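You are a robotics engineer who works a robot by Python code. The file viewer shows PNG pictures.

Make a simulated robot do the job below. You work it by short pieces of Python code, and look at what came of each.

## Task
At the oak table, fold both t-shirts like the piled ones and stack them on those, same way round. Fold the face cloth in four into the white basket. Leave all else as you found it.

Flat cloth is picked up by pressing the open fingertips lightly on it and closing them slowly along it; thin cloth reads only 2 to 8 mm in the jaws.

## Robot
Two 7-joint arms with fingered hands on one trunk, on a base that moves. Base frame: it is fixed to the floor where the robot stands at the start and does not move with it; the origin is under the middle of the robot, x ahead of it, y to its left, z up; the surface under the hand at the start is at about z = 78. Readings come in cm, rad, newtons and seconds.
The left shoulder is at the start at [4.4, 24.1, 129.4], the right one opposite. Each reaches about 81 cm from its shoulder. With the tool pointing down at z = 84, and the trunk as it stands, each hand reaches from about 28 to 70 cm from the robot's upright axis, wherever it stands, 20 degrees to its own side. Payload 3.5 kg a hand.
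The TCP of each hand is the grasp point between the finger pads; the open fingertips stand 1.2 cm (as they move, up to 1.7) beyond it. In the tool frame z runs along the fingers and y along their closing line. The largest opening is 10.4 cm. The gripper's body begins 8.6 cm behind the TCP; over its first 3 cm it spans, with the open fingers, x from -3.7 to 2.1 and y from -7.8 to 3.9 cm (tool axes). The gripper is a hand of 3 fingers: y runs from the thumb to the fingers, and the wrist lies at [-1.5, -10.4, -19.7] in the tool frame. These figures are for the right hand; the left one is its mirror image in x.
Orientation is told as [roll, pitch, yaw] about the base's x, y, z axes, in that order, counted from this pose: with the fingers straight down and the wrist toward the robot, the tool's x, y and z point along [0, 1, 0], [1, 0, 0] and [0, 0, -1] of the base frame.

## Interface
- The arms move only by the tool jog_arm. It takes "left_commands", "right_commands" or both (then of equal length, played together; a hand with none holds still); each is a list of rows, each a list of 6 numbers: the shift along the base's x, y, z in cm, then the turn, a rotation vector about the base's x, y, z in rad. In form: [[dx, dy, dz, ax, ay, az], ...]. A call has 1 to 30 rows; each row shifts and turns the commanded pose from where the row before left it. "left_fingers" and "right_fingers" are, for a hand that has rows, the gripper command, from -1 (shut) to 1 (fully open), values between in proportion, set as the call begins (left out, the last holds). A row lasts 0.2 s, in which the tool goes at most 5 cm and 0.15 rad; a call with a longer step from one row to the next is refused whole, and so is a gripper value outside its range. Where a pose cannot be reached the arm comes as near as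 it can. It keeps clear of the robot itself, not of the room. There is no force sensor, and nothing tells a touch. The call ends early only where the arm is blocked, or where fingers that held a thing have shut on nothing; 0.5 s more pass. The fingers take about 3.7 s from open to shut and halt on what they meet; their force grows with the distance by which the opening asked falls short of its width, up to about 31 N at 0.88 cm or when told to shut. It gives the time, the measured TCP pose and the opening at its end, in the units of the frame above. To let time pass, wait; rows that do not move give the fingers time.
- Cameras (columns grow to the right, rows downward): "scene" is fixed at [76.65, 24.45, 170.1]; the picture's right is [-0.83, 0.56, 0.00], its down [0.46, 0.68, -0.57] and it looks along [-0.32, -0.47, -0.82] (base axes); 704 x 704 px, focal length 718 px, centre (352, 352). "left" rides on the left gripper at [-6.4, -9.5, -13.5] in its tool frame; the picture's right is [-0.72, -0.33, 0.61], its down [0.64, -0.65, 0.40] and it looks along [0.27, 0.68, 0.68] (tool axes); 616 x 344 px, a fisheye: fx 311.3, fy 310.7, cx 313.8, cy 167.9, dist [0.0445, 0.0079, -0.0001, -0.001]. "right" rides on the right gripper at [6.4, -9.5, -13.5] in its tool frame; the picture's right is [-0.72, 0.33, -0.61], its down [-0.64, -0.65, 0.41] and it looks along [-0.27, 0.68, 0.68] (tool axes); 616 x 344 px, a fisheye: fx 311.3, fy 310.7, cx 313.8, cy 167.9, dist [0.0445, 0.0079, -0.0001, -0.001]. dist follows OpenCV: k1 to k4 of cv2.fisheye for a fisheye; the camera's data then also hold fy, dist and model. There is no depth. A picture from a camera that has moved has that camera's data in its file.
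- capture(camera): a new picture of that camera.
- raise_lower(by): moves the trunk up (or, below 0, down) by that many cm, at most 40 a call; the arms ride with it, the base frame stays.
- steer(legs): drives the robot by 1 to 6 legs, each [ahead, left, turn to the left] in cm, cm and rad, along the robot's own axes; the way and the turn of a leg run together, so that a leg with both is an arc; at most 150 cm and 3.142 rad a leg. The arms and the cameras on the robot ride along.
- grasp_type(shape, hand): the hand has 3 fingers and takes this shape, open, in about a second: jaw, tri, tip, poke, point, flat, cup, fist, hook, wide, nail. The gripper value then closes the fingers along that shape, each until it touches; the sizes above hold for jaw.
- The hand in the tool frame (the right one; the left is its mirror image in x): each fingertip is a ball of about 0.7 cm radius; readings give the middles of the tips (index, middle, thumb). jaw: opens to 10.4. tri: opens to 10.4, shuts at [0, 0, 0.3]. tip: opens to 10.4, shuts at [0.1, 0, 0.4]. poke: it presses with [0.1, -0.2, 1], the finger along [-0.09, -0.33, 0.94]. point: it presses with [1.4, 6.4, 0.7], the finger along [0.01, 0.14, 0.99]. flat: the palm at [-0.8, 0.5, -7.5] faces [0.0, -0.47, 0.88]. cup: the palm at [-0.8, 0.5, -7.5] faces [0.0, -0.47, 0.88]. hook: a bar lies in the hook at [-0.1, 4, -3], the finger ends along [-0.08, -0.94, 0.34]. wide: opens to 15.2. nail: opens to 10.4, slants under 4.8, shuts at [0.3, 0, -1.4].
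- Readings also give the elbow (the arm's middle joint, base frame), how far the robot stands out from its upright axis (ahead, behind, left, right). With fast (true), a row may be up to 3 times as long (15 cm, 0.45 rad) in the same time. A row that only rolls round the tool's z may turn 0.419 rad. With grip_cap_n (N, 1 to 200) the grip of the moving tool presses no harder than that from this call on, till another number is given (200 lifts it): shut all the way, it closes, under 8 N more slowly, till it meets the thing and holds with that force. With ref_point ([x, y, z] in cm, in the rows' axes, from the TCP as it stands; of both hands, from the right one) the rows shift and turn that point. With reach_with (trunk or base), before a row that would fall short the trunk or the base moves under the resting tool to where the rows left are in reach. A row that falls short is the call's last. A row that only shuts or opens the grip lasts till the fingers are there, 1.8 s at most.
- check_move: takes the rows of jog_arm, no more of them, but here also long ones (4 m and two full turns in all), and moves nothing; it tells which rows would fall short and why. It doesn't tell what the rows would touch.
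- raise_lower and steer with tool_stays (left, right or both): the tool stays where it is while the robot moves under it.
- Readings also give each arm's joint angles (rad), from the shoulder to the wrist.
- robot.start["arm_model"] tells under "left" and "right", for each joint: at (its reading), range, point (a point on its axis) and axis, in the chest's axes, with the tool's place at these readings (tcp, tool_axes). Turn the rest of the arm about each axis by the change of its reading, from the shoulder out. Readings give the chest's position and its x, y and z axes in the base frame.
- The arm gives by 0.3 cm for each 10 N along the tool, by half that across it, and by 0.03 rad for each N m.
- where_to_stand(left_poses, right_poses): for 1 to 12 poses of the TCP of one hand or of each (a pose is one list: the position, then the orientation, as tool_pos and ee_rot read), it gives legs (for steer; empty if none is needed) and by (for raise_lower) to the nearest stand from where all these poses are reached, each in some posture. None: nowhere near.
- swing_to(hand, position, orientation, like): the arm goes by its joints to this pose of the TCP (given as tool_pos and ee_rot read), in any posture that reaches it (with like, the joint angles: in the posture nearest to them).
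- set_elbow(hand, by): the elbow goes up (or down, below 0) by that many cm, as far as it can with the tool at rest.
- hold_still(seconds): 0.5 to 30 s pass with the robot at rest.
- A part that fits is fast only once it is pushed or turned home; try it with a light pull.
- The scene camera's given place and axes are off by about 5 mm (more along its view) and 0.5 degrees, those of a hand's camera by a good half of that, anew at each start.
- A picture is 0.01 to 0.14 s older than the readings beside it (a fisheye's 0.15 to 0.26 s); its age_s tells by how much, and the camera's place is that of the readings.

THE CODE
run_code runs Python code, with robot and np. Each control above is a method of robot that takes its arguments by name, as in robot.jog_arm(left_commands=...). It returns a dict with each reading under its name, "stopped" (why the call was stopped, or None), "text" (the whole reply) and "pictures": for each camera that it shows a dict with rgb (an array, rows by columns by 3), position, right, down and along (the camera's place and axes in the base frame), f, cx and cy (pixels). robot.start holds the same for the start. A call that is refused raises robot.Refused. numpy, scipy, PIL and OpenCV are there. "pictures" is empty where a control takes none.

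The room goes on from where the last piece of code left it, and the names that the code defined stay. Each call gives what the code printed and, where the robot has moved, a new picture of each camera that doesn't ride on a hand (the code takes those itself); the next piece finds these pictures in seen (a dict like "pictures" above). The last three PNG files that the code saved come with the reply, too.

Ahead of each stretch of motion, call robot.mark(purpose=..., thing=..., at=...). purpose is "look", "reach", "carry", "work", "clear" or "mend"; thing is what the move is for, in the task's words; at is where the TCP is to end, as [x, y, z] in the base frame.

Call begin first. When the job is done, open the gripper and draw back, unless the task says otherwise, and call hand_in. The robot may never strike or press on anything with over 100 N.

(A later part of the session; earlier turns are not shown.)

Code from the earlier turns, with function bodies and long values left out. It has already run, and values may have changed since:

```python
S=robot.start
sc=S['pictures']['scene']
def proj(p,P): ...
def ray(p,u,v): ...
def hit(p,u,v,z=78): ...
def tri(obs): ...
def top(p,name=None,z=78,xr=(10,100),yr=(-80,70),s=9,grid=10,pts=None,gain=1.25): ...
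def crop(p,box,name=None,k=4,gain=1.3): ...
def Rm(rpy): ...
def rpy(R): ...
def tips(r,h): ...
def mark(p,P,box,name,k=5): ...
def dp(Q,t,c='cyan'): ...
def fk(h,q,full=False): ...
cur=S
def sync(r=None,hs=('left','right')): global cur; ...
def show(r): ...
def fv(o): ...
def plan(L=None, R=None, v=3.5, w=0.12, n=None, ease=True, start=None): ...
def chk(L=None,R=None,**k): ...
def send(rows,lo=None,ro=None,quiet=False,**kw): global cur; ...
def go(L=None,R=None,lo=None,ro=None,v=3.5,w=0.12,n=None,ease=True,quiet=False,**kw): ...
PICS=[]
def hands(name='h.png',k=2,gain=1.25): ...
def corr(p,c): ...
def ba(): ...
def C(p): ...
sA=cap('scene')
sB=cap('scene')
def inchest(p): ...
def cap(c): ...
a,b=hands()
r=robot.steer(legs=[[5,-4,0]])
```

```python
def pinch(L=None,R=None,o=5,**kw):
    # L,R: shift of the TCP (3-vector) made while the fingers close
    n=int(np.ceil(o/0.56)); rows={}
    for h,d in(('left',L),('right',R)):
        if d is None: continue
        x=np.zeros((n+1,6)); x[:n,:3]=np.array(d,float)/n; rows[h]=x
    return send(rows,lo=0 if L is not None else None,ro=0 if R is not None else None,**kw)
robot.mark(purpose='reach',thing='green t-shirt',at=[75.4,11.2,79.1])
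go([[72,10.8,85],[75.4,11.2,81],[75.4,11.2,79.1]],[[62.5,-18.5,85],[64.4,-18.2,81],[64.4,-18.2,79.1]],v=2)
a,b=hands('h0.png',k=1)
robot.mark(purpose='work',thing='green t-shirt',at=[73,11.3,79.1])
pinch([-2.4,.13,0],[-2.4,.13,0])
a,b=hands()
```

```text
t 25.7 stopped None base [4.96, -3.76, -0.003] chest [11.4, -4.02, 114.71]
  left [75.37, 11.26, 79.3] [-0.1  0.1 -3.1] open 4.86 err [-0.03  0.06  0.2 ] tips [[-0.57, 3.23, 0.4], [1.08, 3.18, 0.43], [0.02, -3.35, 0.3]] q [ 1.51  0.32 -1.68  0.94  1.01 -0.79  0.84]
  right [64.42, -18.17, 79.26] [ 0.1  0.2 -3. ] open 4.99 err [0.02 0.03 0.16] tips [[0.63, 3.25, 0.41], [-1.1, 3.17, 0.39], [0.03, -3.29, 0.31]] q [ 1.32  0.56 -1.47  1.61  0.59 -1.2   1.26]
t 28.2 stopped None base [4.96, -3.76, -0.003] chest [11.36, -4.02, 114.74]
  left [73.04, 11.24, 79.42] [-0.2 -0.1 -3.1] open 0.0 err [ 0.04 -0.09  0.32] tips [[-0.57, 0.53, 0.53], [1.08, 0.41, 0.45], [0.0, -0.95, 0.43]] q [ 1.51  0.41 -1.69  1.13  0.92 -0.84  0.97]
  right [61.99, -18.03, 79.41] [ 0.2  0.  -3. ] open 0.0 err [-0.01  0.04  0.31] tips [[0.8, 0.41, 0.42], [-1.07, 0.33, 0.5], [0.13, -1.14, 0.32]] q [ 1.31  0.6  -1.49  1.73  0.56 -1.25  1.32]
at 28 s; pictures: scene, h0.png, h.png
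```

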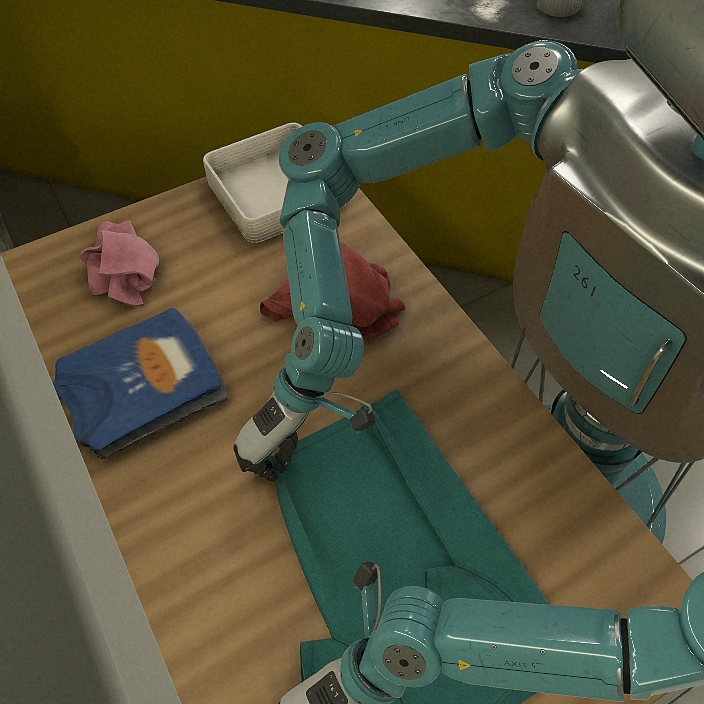

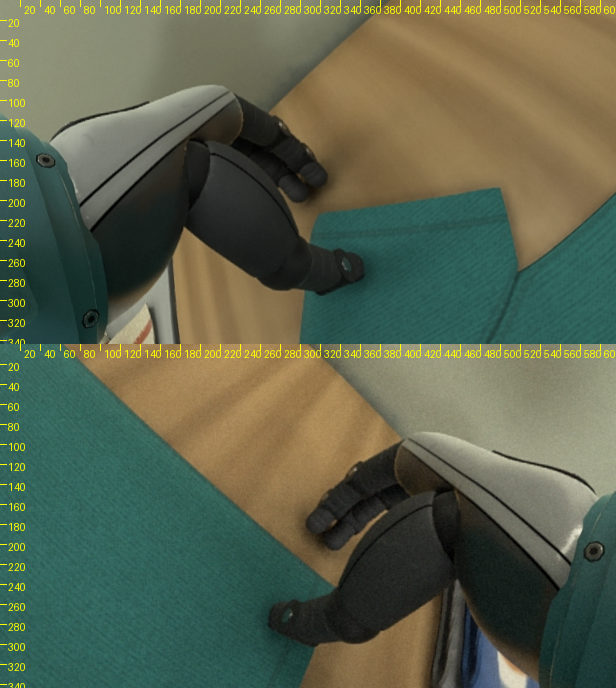

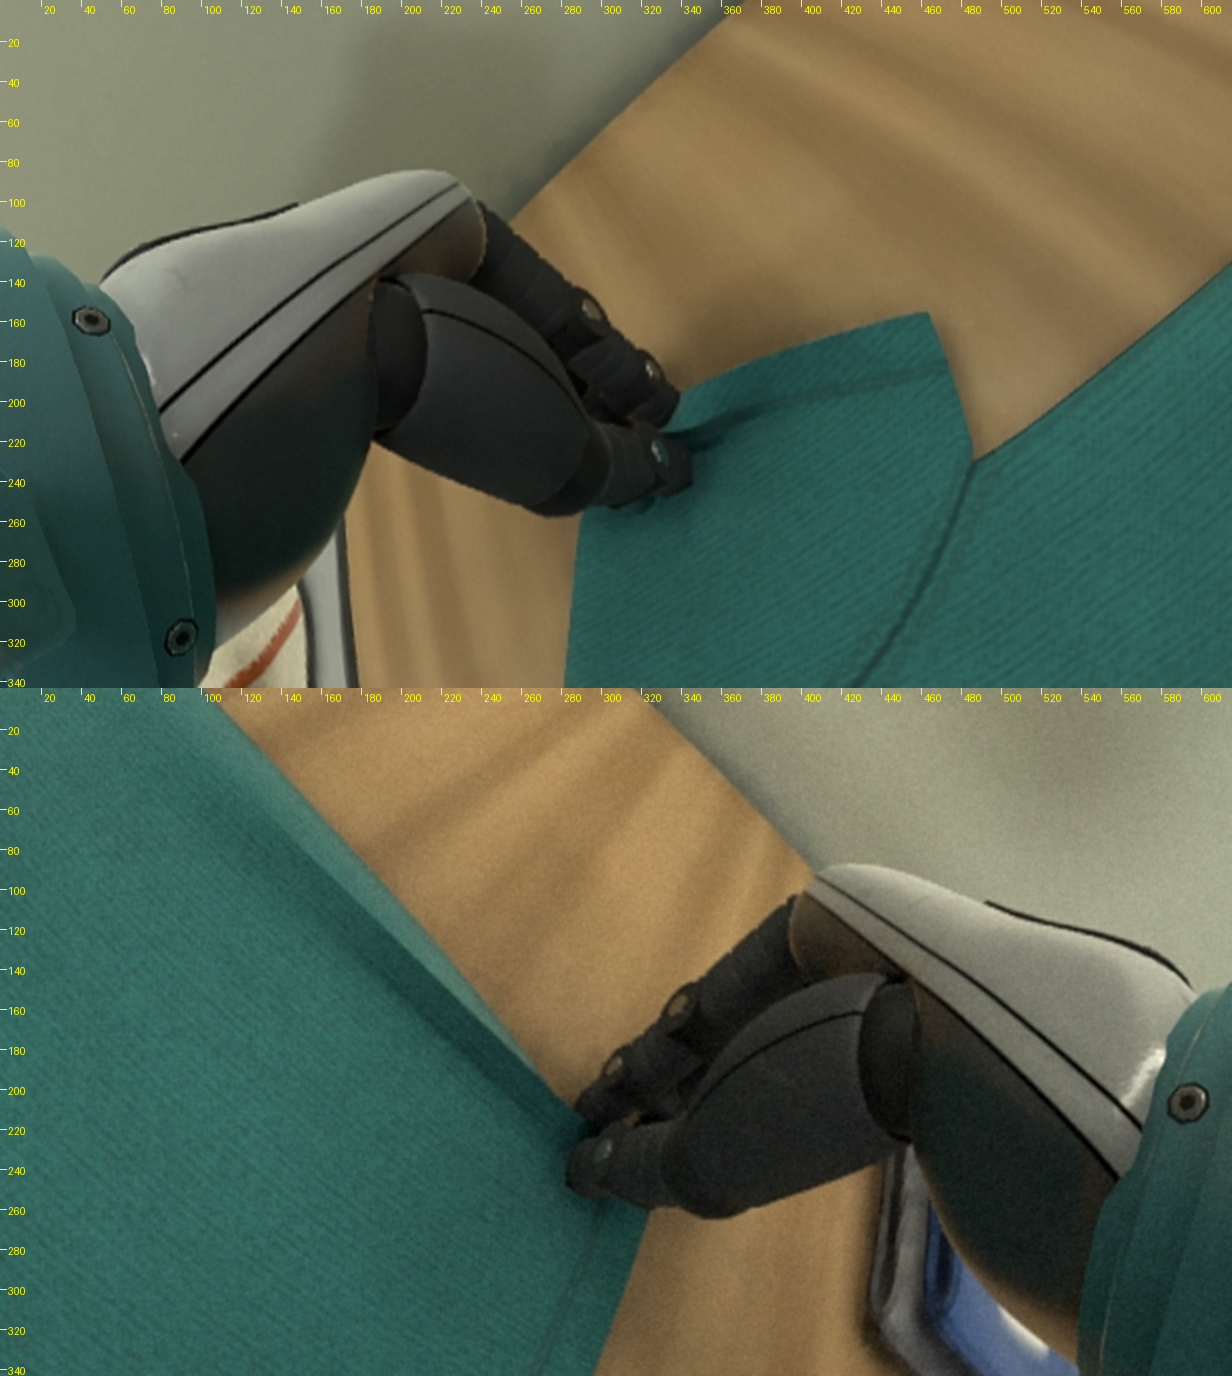

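```python
robot.mark(purpose='work',thing='green t-shirt',at=[48.7,12.7,82])
Lw=[[72,11.4,82.5],[68,11.6,87.5,0,-3,-3],[61,12,90.2,0,-7,-3],[55,12.3,89,0,-12,-3],[50.5,12.6,85.5,0,-17,-3],[48.8,12.7,82,0,-20,-3]]
Rw=[[61.8,-18,80.6],[60.6,-17.9,82.1,0,-5,-3],[58.4,-17.8,83.2,0,-11,-3],[56,-17.7,83,0,-17,-3],[54.4,-17.6,82,0,-22,-3],[53.7,-17.6,81,0,-25,-3]]
if chk(Lw,Rw,v=2.2):
    go(Lw,Rw,v=2.2); print(cur['left_elbow'],cur['right_elbow'])
    a,b=hands(); s=cap('scene'); top(C(s),'t.png',z=79,xr=(25,75),yr=(-30,30),s=16,grid=5)
```

```text
17 rows: every row is in reach
t 32.2 stopped None base [4.96, -3.76, -0.003] chest [11.45, -4.02, 114.69]
  left [48.7, 12.66, 82.04] [  0.  -20.   -3.1] open 0.0 err [-0.1  -0.04  0.04] tips [[-0.75, 0.37, 0.55], [1.15, 0.33, 0.41], [0.07, -0.84, 0.31]] q [ 1.31  0.9  -1.91  2.42 -0.13 -1.47  1.76]
  right [53.68, -17.59, 81.02] [  0.1 -24.9  -3.1] open 0.0 err [-0.02  0.01  0.02] tips [[0.72, 0.24, 0.45], [-1.13, 0.1, 0.41], [0.15, -1.03, 0.38]] q [ 1.12  0.71 -1.67  2.2  -0.2  -1.55  1.69]
[31.9, 42.0, 104.7] [33.2, -45.6, 99.5]
at 32 s; pictures: scene, h.png, t.png
```

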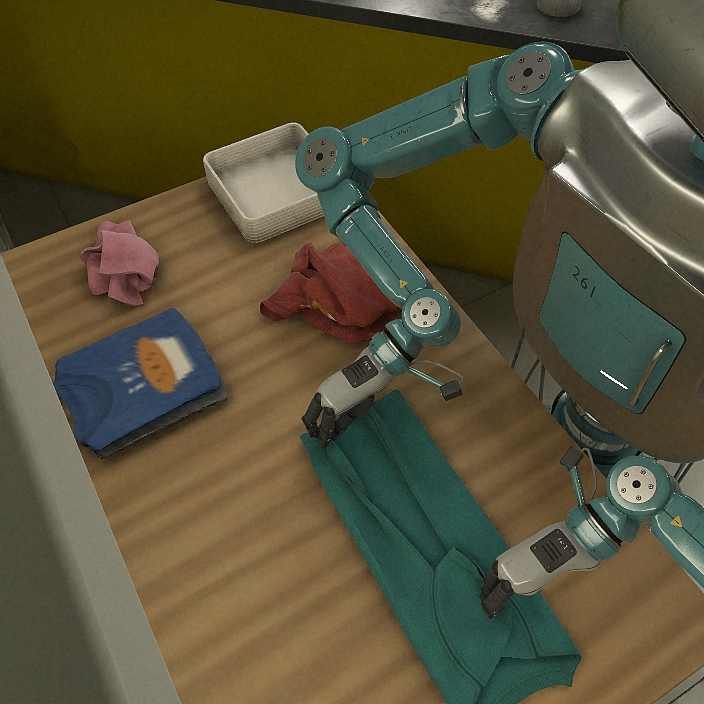

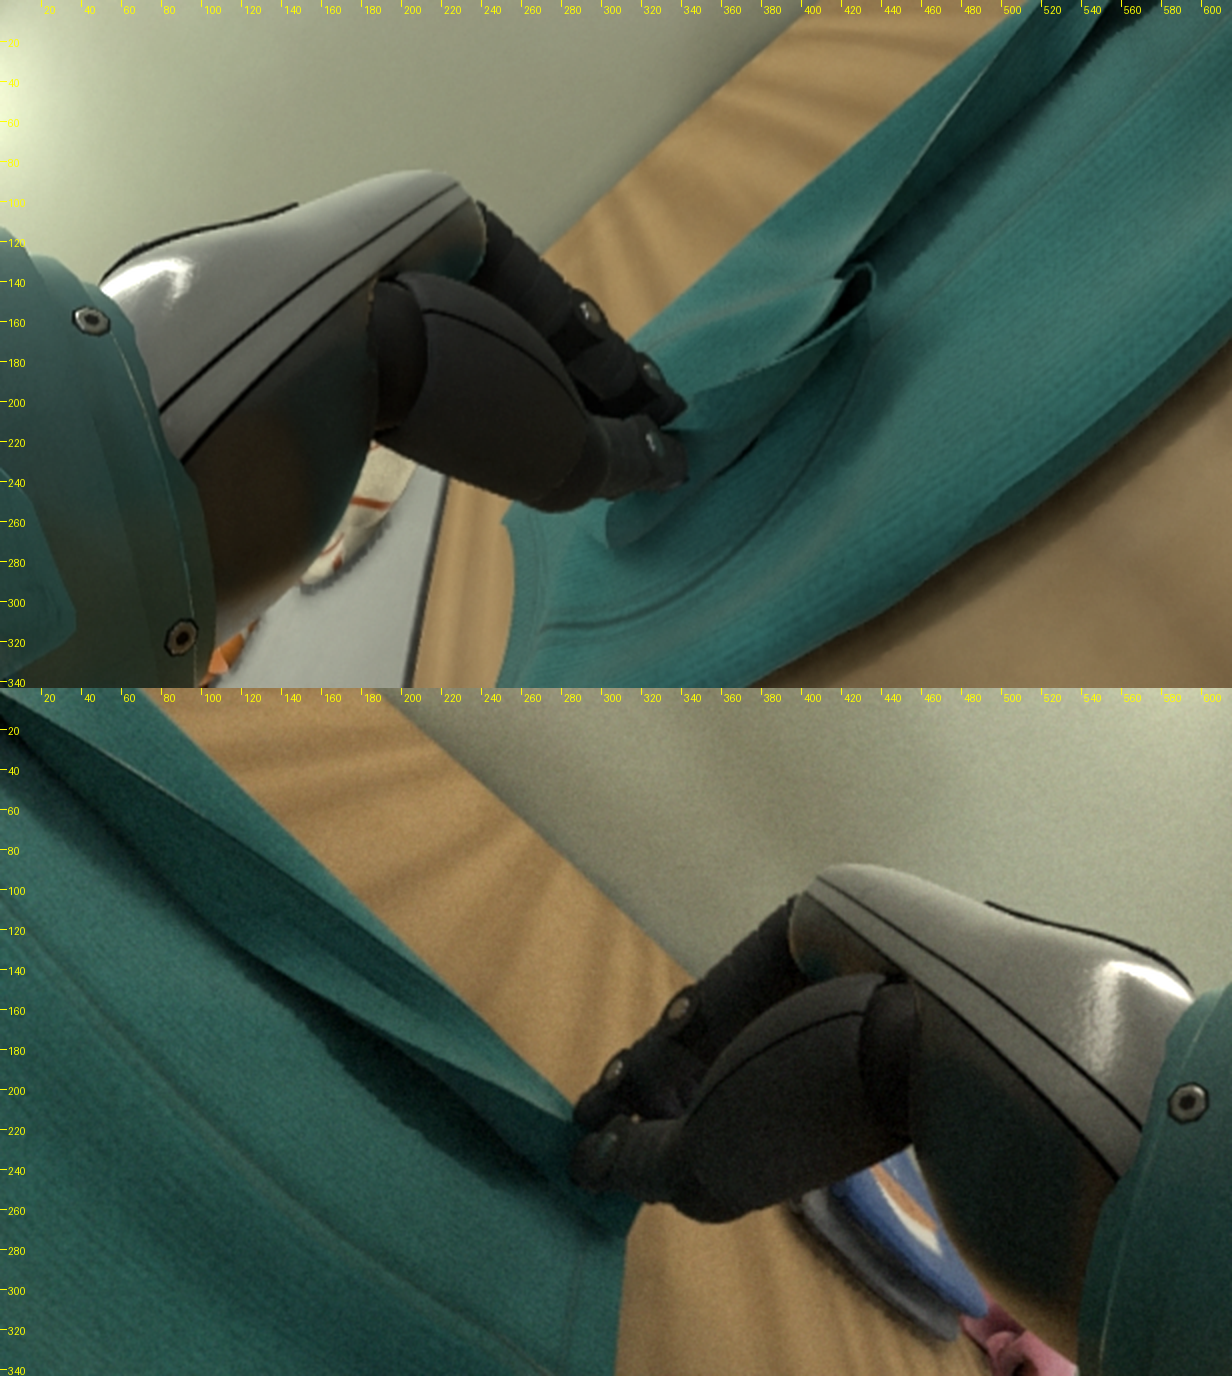

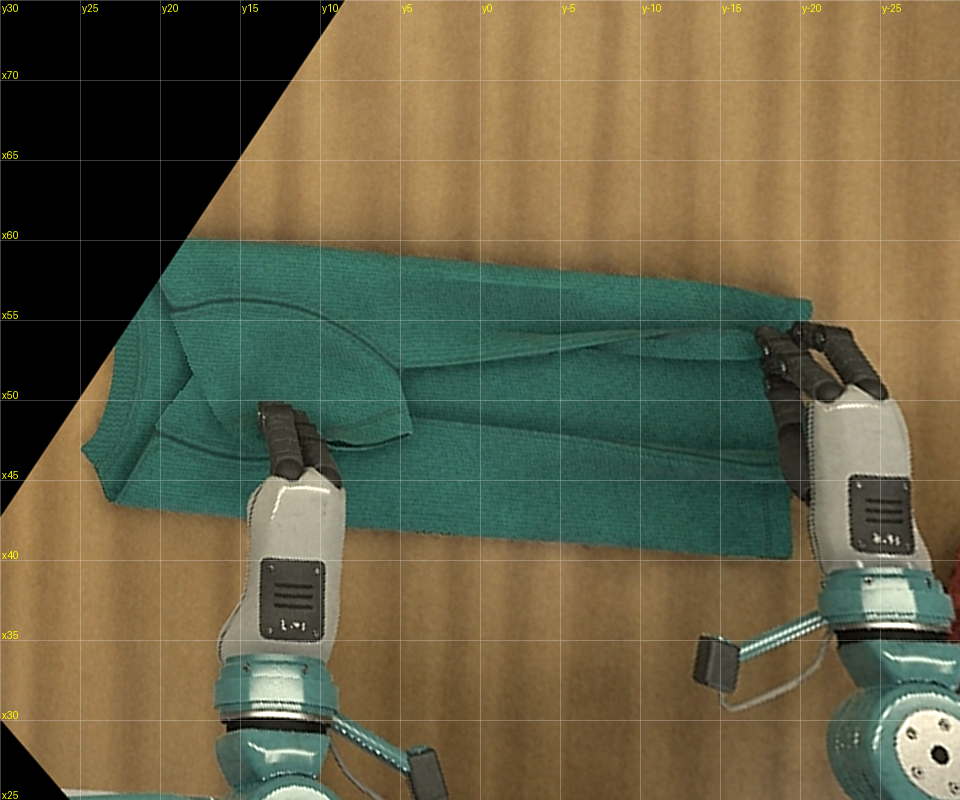

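```python
robot.mark(purpose='clear',thing='green t-shirt',at=[46.5,12.8,82.3])
go([[48.2,12.7,82],[46.5,12.8,82.3,0,-12,-3]],[[53.3,-17.6,81],[51.3,-17.5,81,0,-16,-3]],lo=3.2,ro=3.2,n=6)
a,b=hands(); s=cap('scene'); top(C(s),'t.png',z=79,xr=(25,75),yr=(-30,30),s=16,grid=5)
```

```text
t 33.9 stopped None base [4.96, -3.76, -0.003] chest [11.44, -4.03, 114.71]
  left [46.43, 12.78, 82.32] [  0.  -12.1  -3. ] open 3.36 err [-0.07 -0.02  0.02] tips [[-0.52, 2.28, 0.38], [1.14, 2.31, 0.35], [-0.02, -2.38, 0.34]] q [ 1.37  0.92 -1.88  2.48  0.08 -1.48  1.72]
  right [51.23, -17.53, 80.99] [ -0.1 -16.3  -2.9] open 3.23 err [-0.07 -0.03 -0.01] tips [[0.61, 2.28, 0.4], [-1.09, 2.31, 0.42], [-0.06, -2.37, 0.34]] q [ 1.15  0.72 -1.64  2.26 -0.   -1.58  1.65]
at 34 s; pictures: scene, h.png, t.png
```

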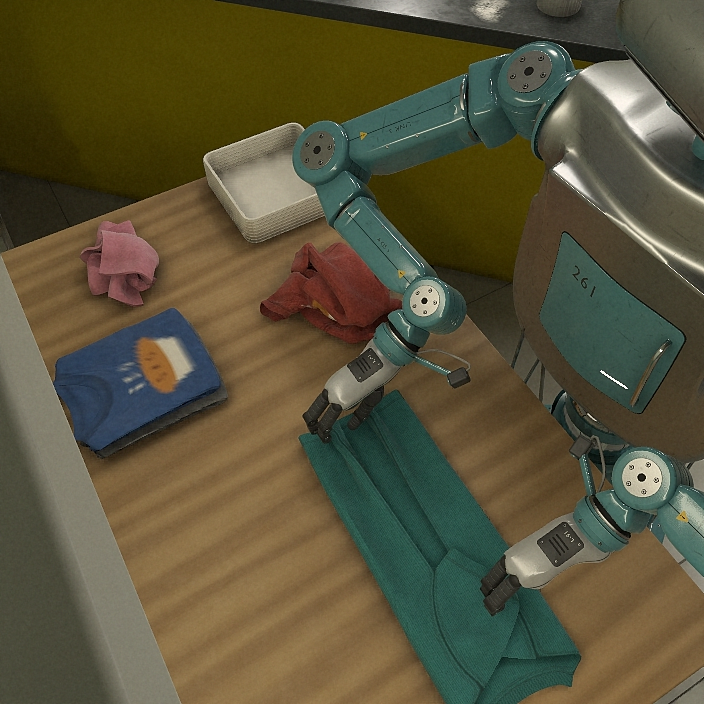

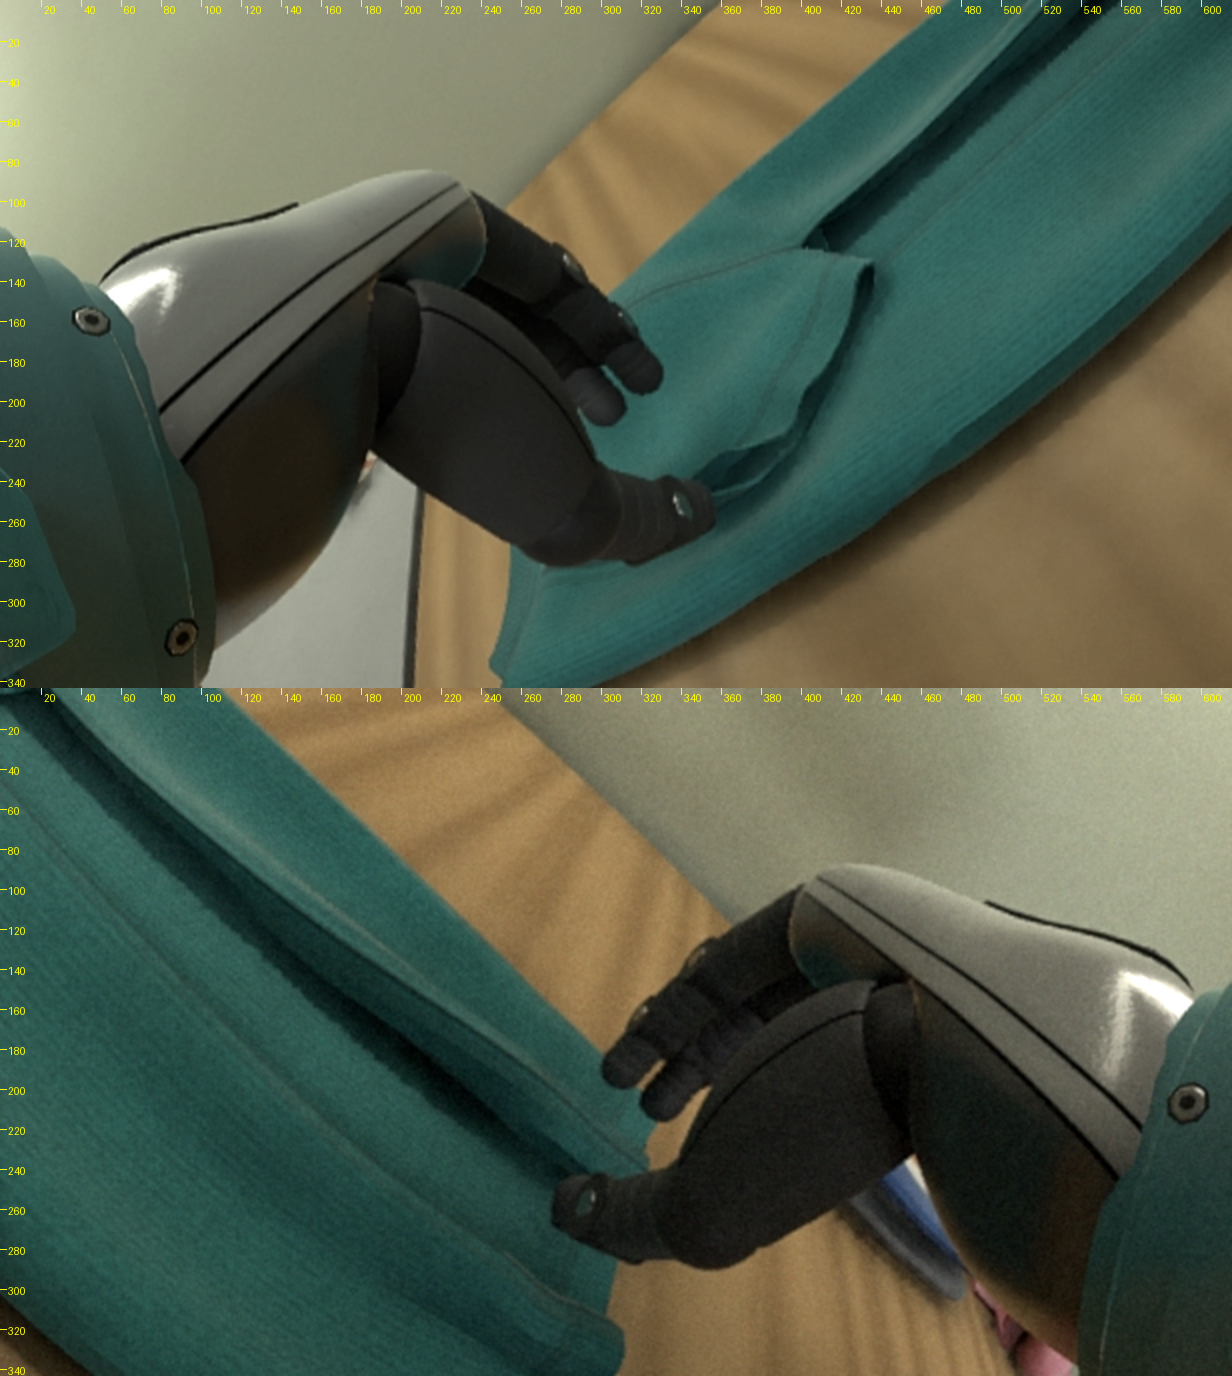

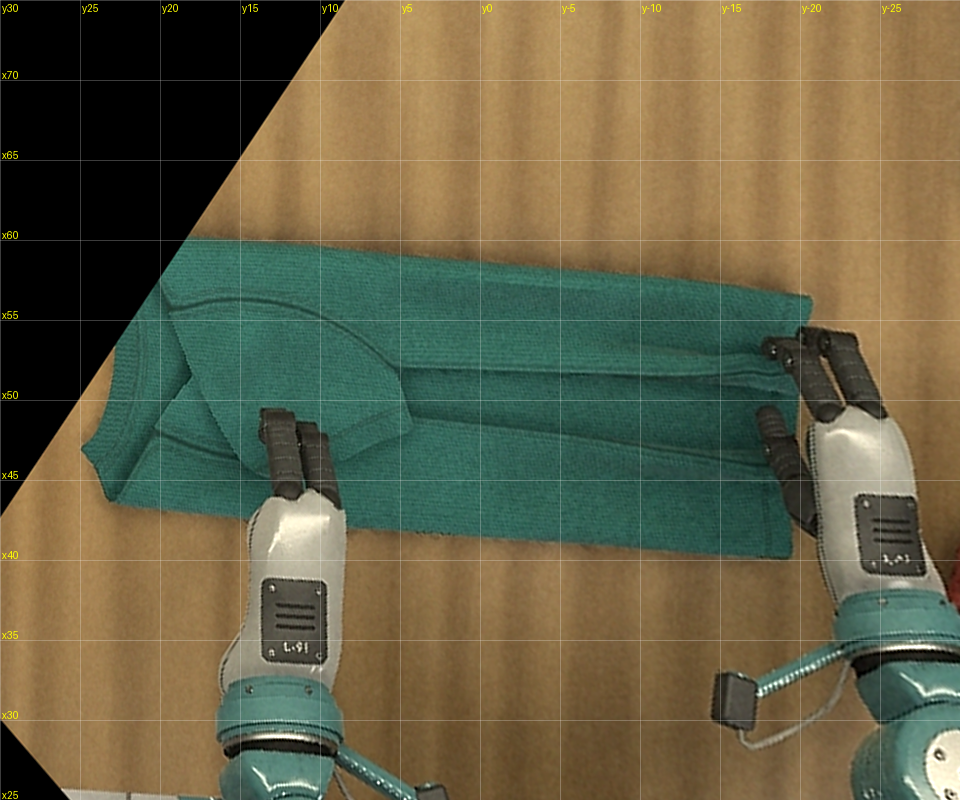

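```python
Lw=[[47.5,12,85.5,0,-7,-10],[53,0,89,0,0,-50],[54.4,-15,86,0,0,-88],[54.2,-19.5,82.5,0,0,-93]]
Rw=[[50.5,-17.6,84,0,-10,3],[45,-18.5,86,0,0,45],[42.8,-18.4,85,0,0,82],[42.8,-18.4,82.5,0,0,87]]
if chk(Lw,Rw,v=3.5):
    robot.mark(purpose='reach',thing='green t-shirt',at=[54.2,-19.5,79.2])
    go(Lw,Rw,lo=5,ro=5,v=3.5); print(cur['left_elbow'],cur['right_elbow'])
    a,b=hands()
    top(C(a),'t.png',z=79,xr=(35,65),yr=(-30,0),s=20,grid=5,pts=tips(cur,'left'));top(C(b),'t2.png',z=79,xr=(35,65),yr=(-30,0),s=20,grid=5,pts=tips(cur,'right'))
```

```text
17 rows: every row is in reach
t 37.8 stopped None base [4.96, -3.76, -0.003] chest [11.45, -4.01, 114.71]
  left [54.13, -19.47, 82.5] [ -0.1  -0.1 -93.1] open 4.9 err [-0.07  0.03  0.  ] tips [[-0.65, 3.26, 0.39], [1.02, 3.14, 0.43], [-0.03, -3.29, 0.32]] q [ 1.52 -0.08 -1.65  1.04  1.78 -0.85 -0.65]
  right [42.72, -18.39, 82.5] [-0.2  0.1 87. ] open 4.83 err [-0.08  0.01  0.  ] tips [[0.57, 3.21, 0.42], [-1.1, 3.15, 0.43], [-0.03, -3.33, 0.35]] q [ 1.52  1.03 -1.75  2.16  1.56 -0.73 -0.51]
[42.4, 14.7, 107.3] [30.7, -52.5, 109.8]
at 38 s; pictures: scene, h.png, t.png, t2.png
```

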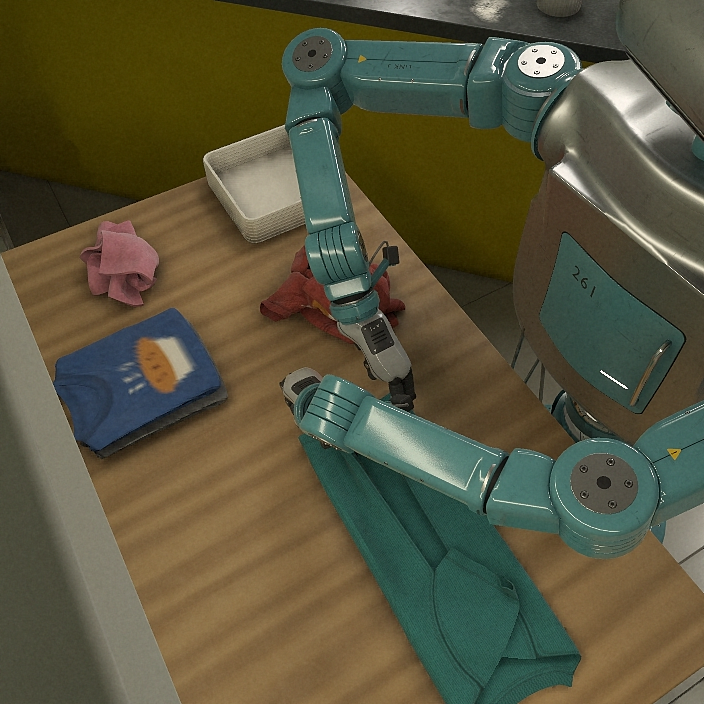

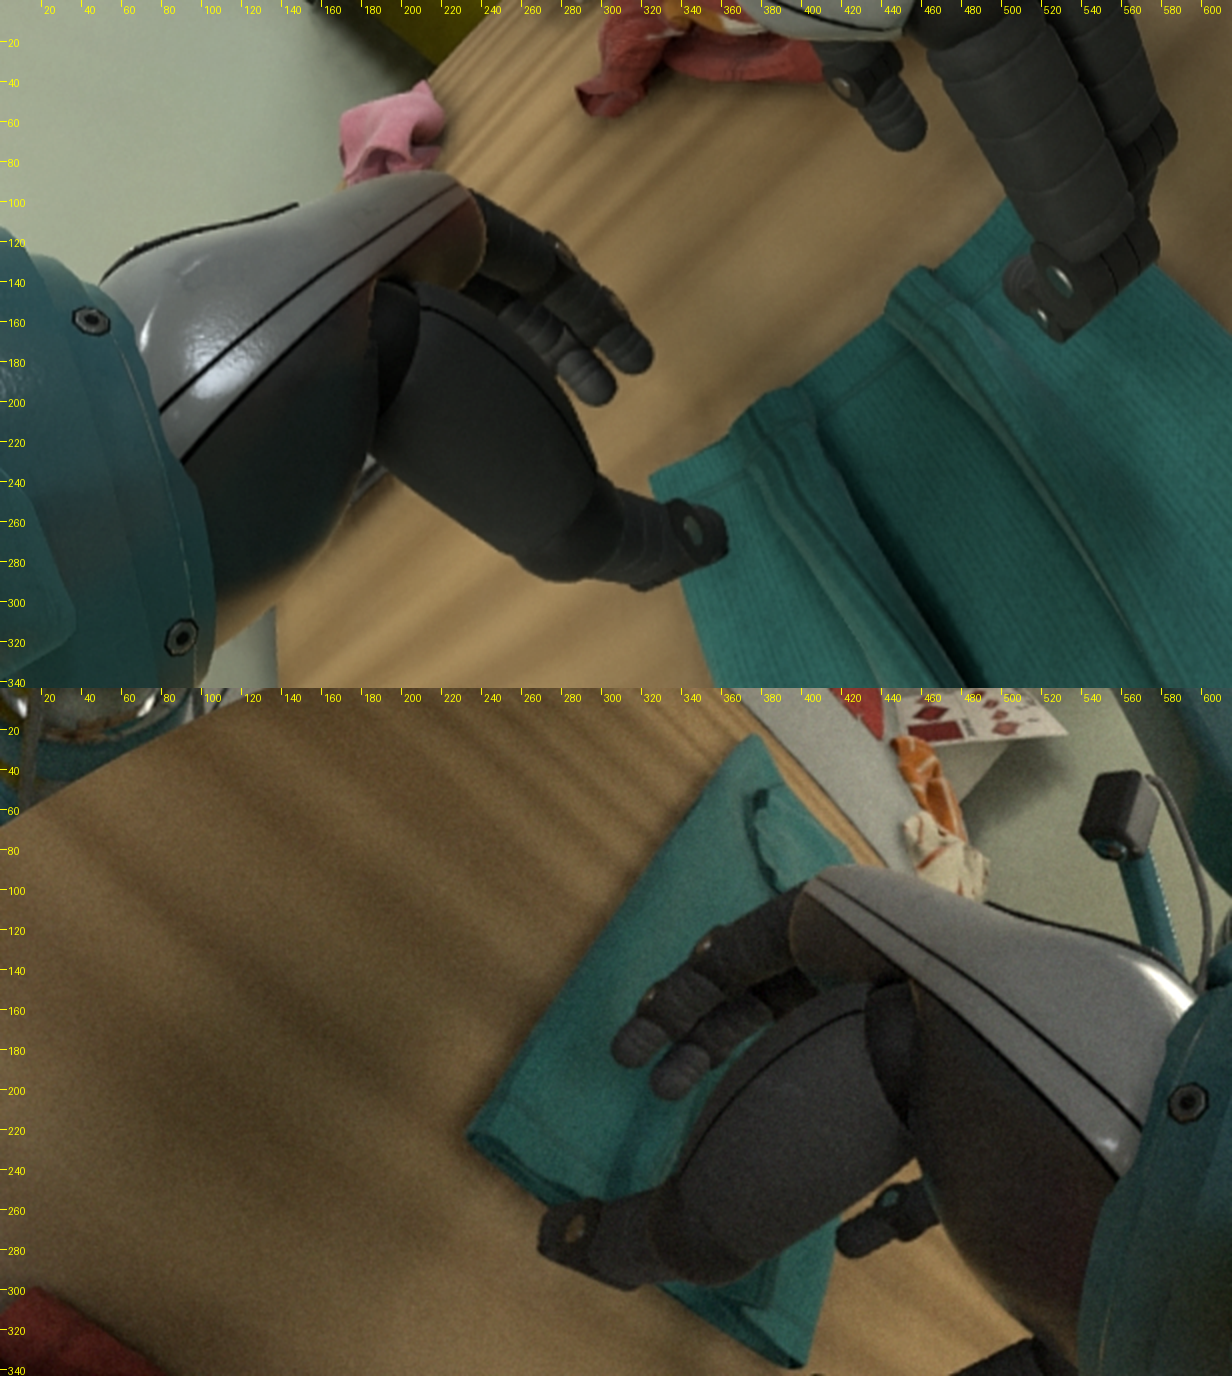

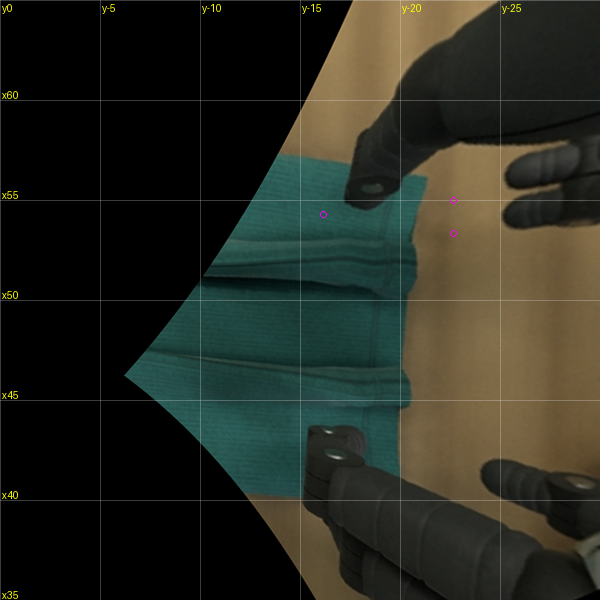

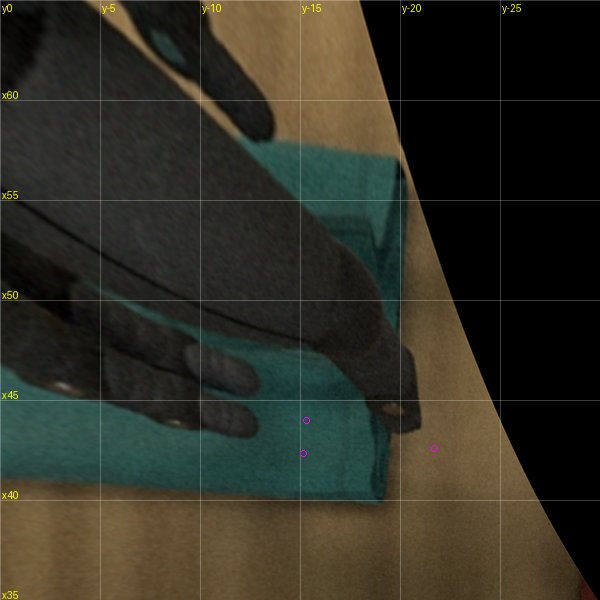

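```python
robot.mark(purpose='reach',thing='green t-shirt',at=[54.4,-19.5,79.15])
go([[54.4,-19.5,79.15]],[[42.5,-18.4,79.15]],v=1.2)
robot.mark(purpose='work',thing='green t-shirt',at=[54.5,-17.1,79.15])
pinch([.13,2.4,0],[.13,2.4,0])
a,b=hands()
```

```text
t 39.0 stopped None base [4.96, -3.76, -0.003] chest [11.35, -4.01, 114.75]
  left [54.31, -19.56, 79.44] [  0.1  -0.1 -93. ] open 4.9 err [-0.09 -0.06  0.29] tips [[-0.65, 3.26, 0.39], [1.02, 3.14, 0.43], [-0.03, -3.29, 0.32]] q [ 1.45 -0.11 -1.64  0.96  1.76 -0.83 -0.72]
  right [42.49, -18.35, 79.44] [-0.4 -0.2 86.9] open 4.8 err [-0.01  0.05  0.29] tips [[0.64, 3.14, 0.45], [-1.13, 3.05, 0.27], [-0.03, -3.33, 0.35]] q [ 1.48  1.01 -1.81  2.11  1.52 -0.66 -0.54]
t 41.5 stopped None base [4.96, -3.76, -0.003] chest [11.35, -4.0, 114.73]
  left [54.41, -17.24, 79.56] [  0.1  -0.3 -93. ] open 0.0 err [-0.12 -0.14  0.41] tips [[-0.61, 0.73, 0.52], [1.22, 0.44, 0.64], [0.03, -1.35, 0.46]] q [ 1.45 -0.03 -1.64  1.06  1.74 -0.83 -0.7 ]
  right [42.58, -15.86, 79.54] [-0.5 -0.2 87. ] open 0.0 err [-0.05  0.14  0.39] tips [[0.66, 0.7, 0.49], [-1.12, 0.41, 0.47], [0.0, -0.98, 0.42]] q [ 1.47  0.93 -1.8   2.11  1.44 -0.66 -0.42]
at 42 s; pictures: scene, h.png
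```

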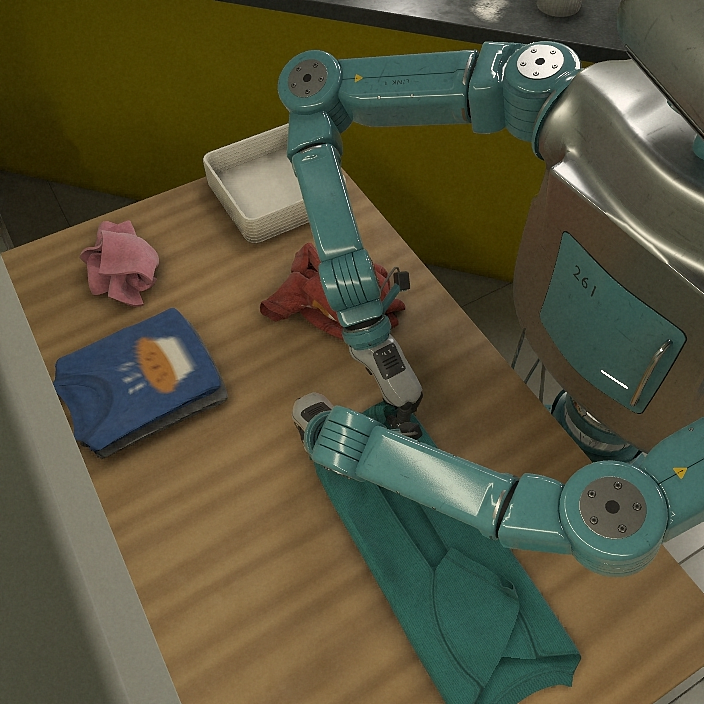

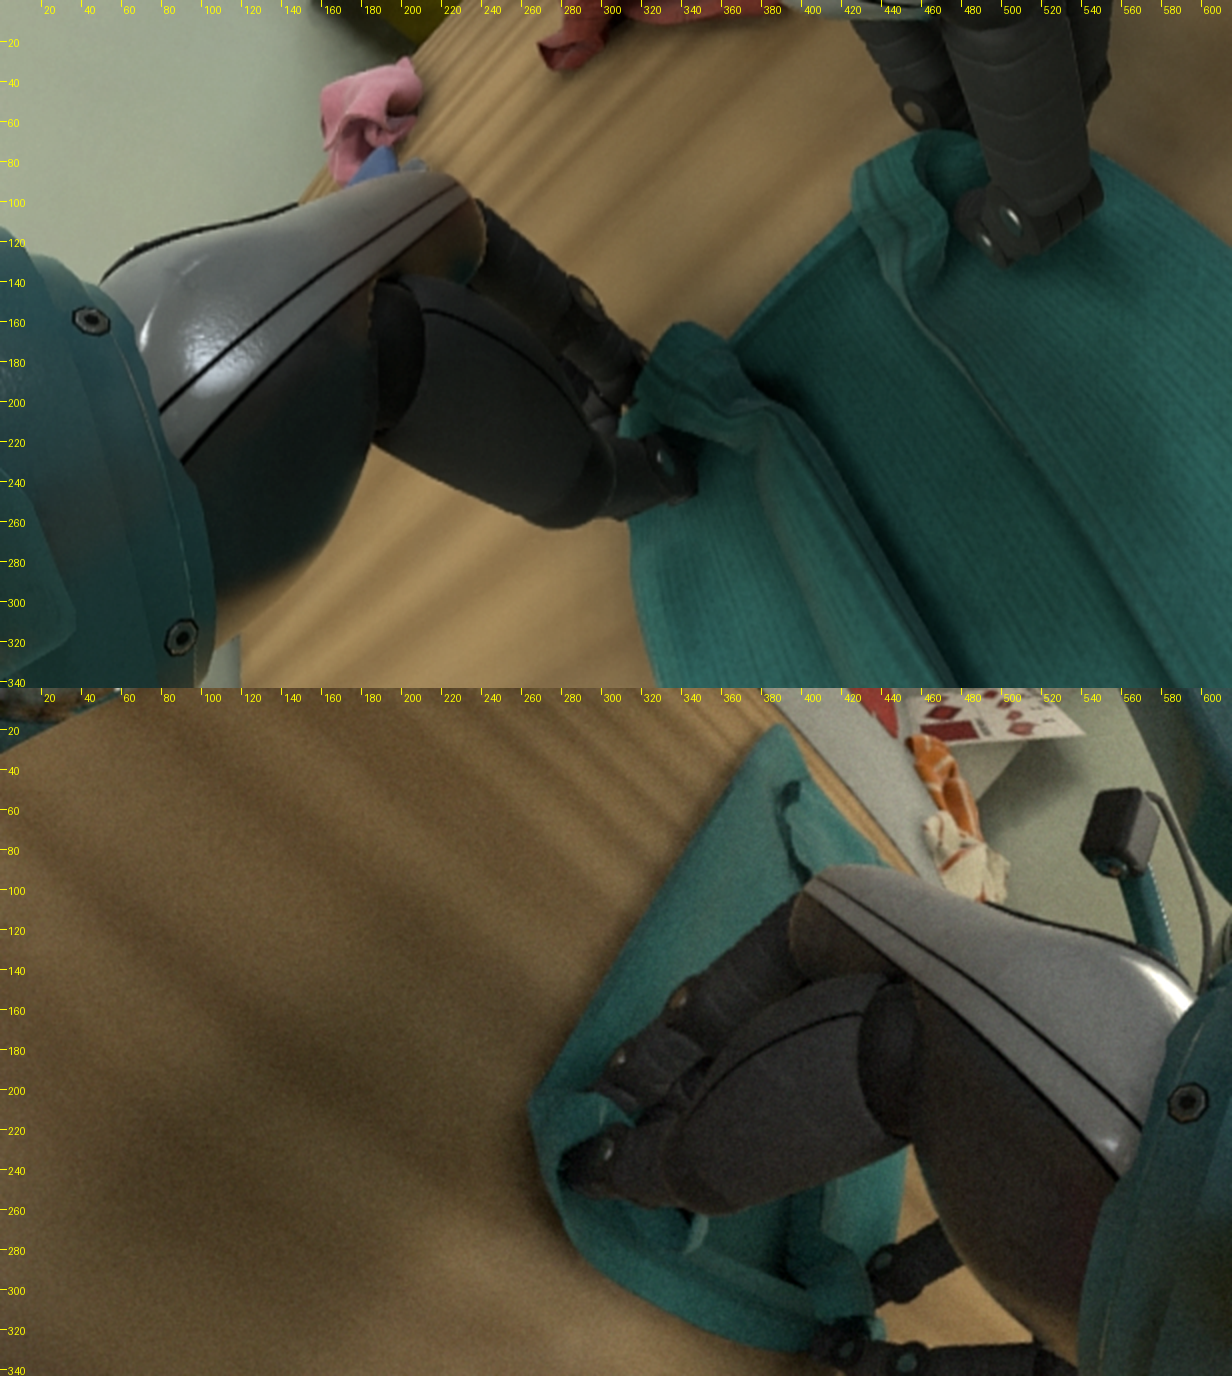

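```python
Lw=[];Rw=[]
for a_,t_ in zip([20,50,80,110,140,165,180],[0,2,5,9,13,16,18]):
    f=(1-np.cos(np.radians(a_)))/2; z=79.5+15.3*np.sin(np.radians(a_))+2.7*a_/180
    Lw.append([54.5+3.4*f,-17.1+36.3*f,z,0,-t_,-94]); Rw.append([42.6+3.4*f,-16+36*f,z,0,t_,86])
if chk(Lw,Rw,v=3):
    robot.mark(purpose='work',thing='green t-shirt',at=Lw[-1][:3])
    go(Lw[:3],Rw[:3],v=3)
    a,b=hands()
```

```text
20 rows: right hand would fall short: row 18, 19, 20 (row 18: joint 2 at its end (1 is at the shoulder); short by 1.9 cm and 0.017 rad; no clear posture reaches the last pose from here; it does with the base 0.0 cm ahead and 20.0 to the left and the trunk moved by -15.0; with reach_with the robot looks for a place from which the rows are in reach)
at 44 s; pictures: scene
```

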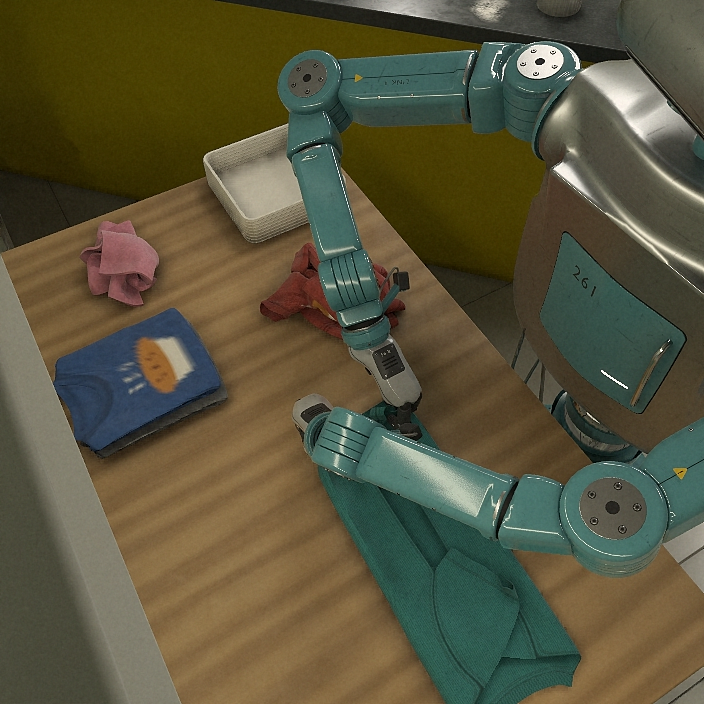

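```python
def arcs(tR,tL=16):
    Lw=[];Rw=[]
    for a_,t_ in zip([20,50,80,110,140,165,180],np.array([0,2,5,9,13,16,18])/18):
        f=(1-np.cos(np.radians(a_)))/2; z=79.5+15.3*np.sin(np.radians(a_))+2.7*a_/180
        Lw.append([54.5+3.4*f,-17.1+36.3*f,z,0,-t_*tL,-94]); Rw.append([42.6+3.4*f,-16+36*f,z,0,t_*tR,86])
    return Lw,Rw
for tR in(12,8,4,0):
    Lw,Rw=arcs(tR); Lw.append([58,21.3,82.4]);Rw.append([46.1,22,82.4,0,0,86]); chk(Lw,Rw,v=3)
```

```text
21 rows: every row is in reach
21 rows: every row is in reach
20 rows: every row is in reach
20 rows: every row is in reach
at 44 s; pictures: scene
```

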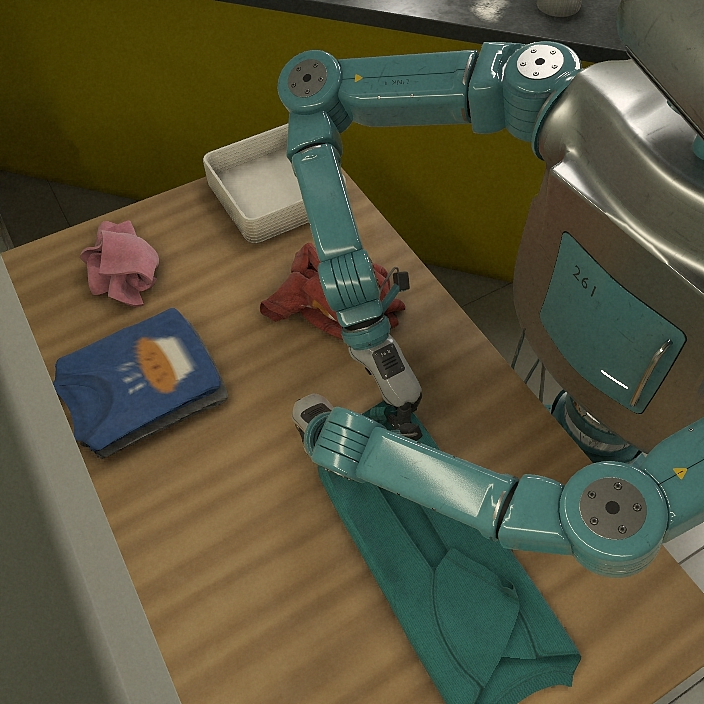

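```python
Lw,Rw=arcs(12,14)
robot.mark(purpose='work',thing='green t-shirt',at=Lw[-1][:3])
go(Lw[:6],Rw[:6],v=3)
a,b=hands(); s=cap('scene'); top(C(s),'t.png',z=79,xr=(25,75),yr=(-30,30),s=16,grid=5)
```

```text
t 48.2 stopped None base [4.97, -3.77, -0.003] chest [11.48, -4.04, 114.65]
  left [57.75, 18.62, 85.93] [  0.1 -12.3 -94.1] open 0.0 err [-0.09  0.04 -0.  ] tips [[-0.64, 0.5, 0.47], [1.1, 0.17, 0.31], [-0.18, -0.98, 0.3]] q [ 1.36  0.87 -1.32  1.29  2.2  -1.24 -1.44]
  right [45.89, 19.4, 85.96] [ 0.  10.3 85.8] open 0.0 err [-0.05  0.01  0.03] tips [[0.71, 0.66, 0.49], [-0.86, 0.36, 0.44], [0.11, -0.86, 0.4]] q [ 1.59 -0.37 -1.63  1.05  1.47 -1.03 -0.08]
at 48 s; pictures: scene, h.png, t.png
```

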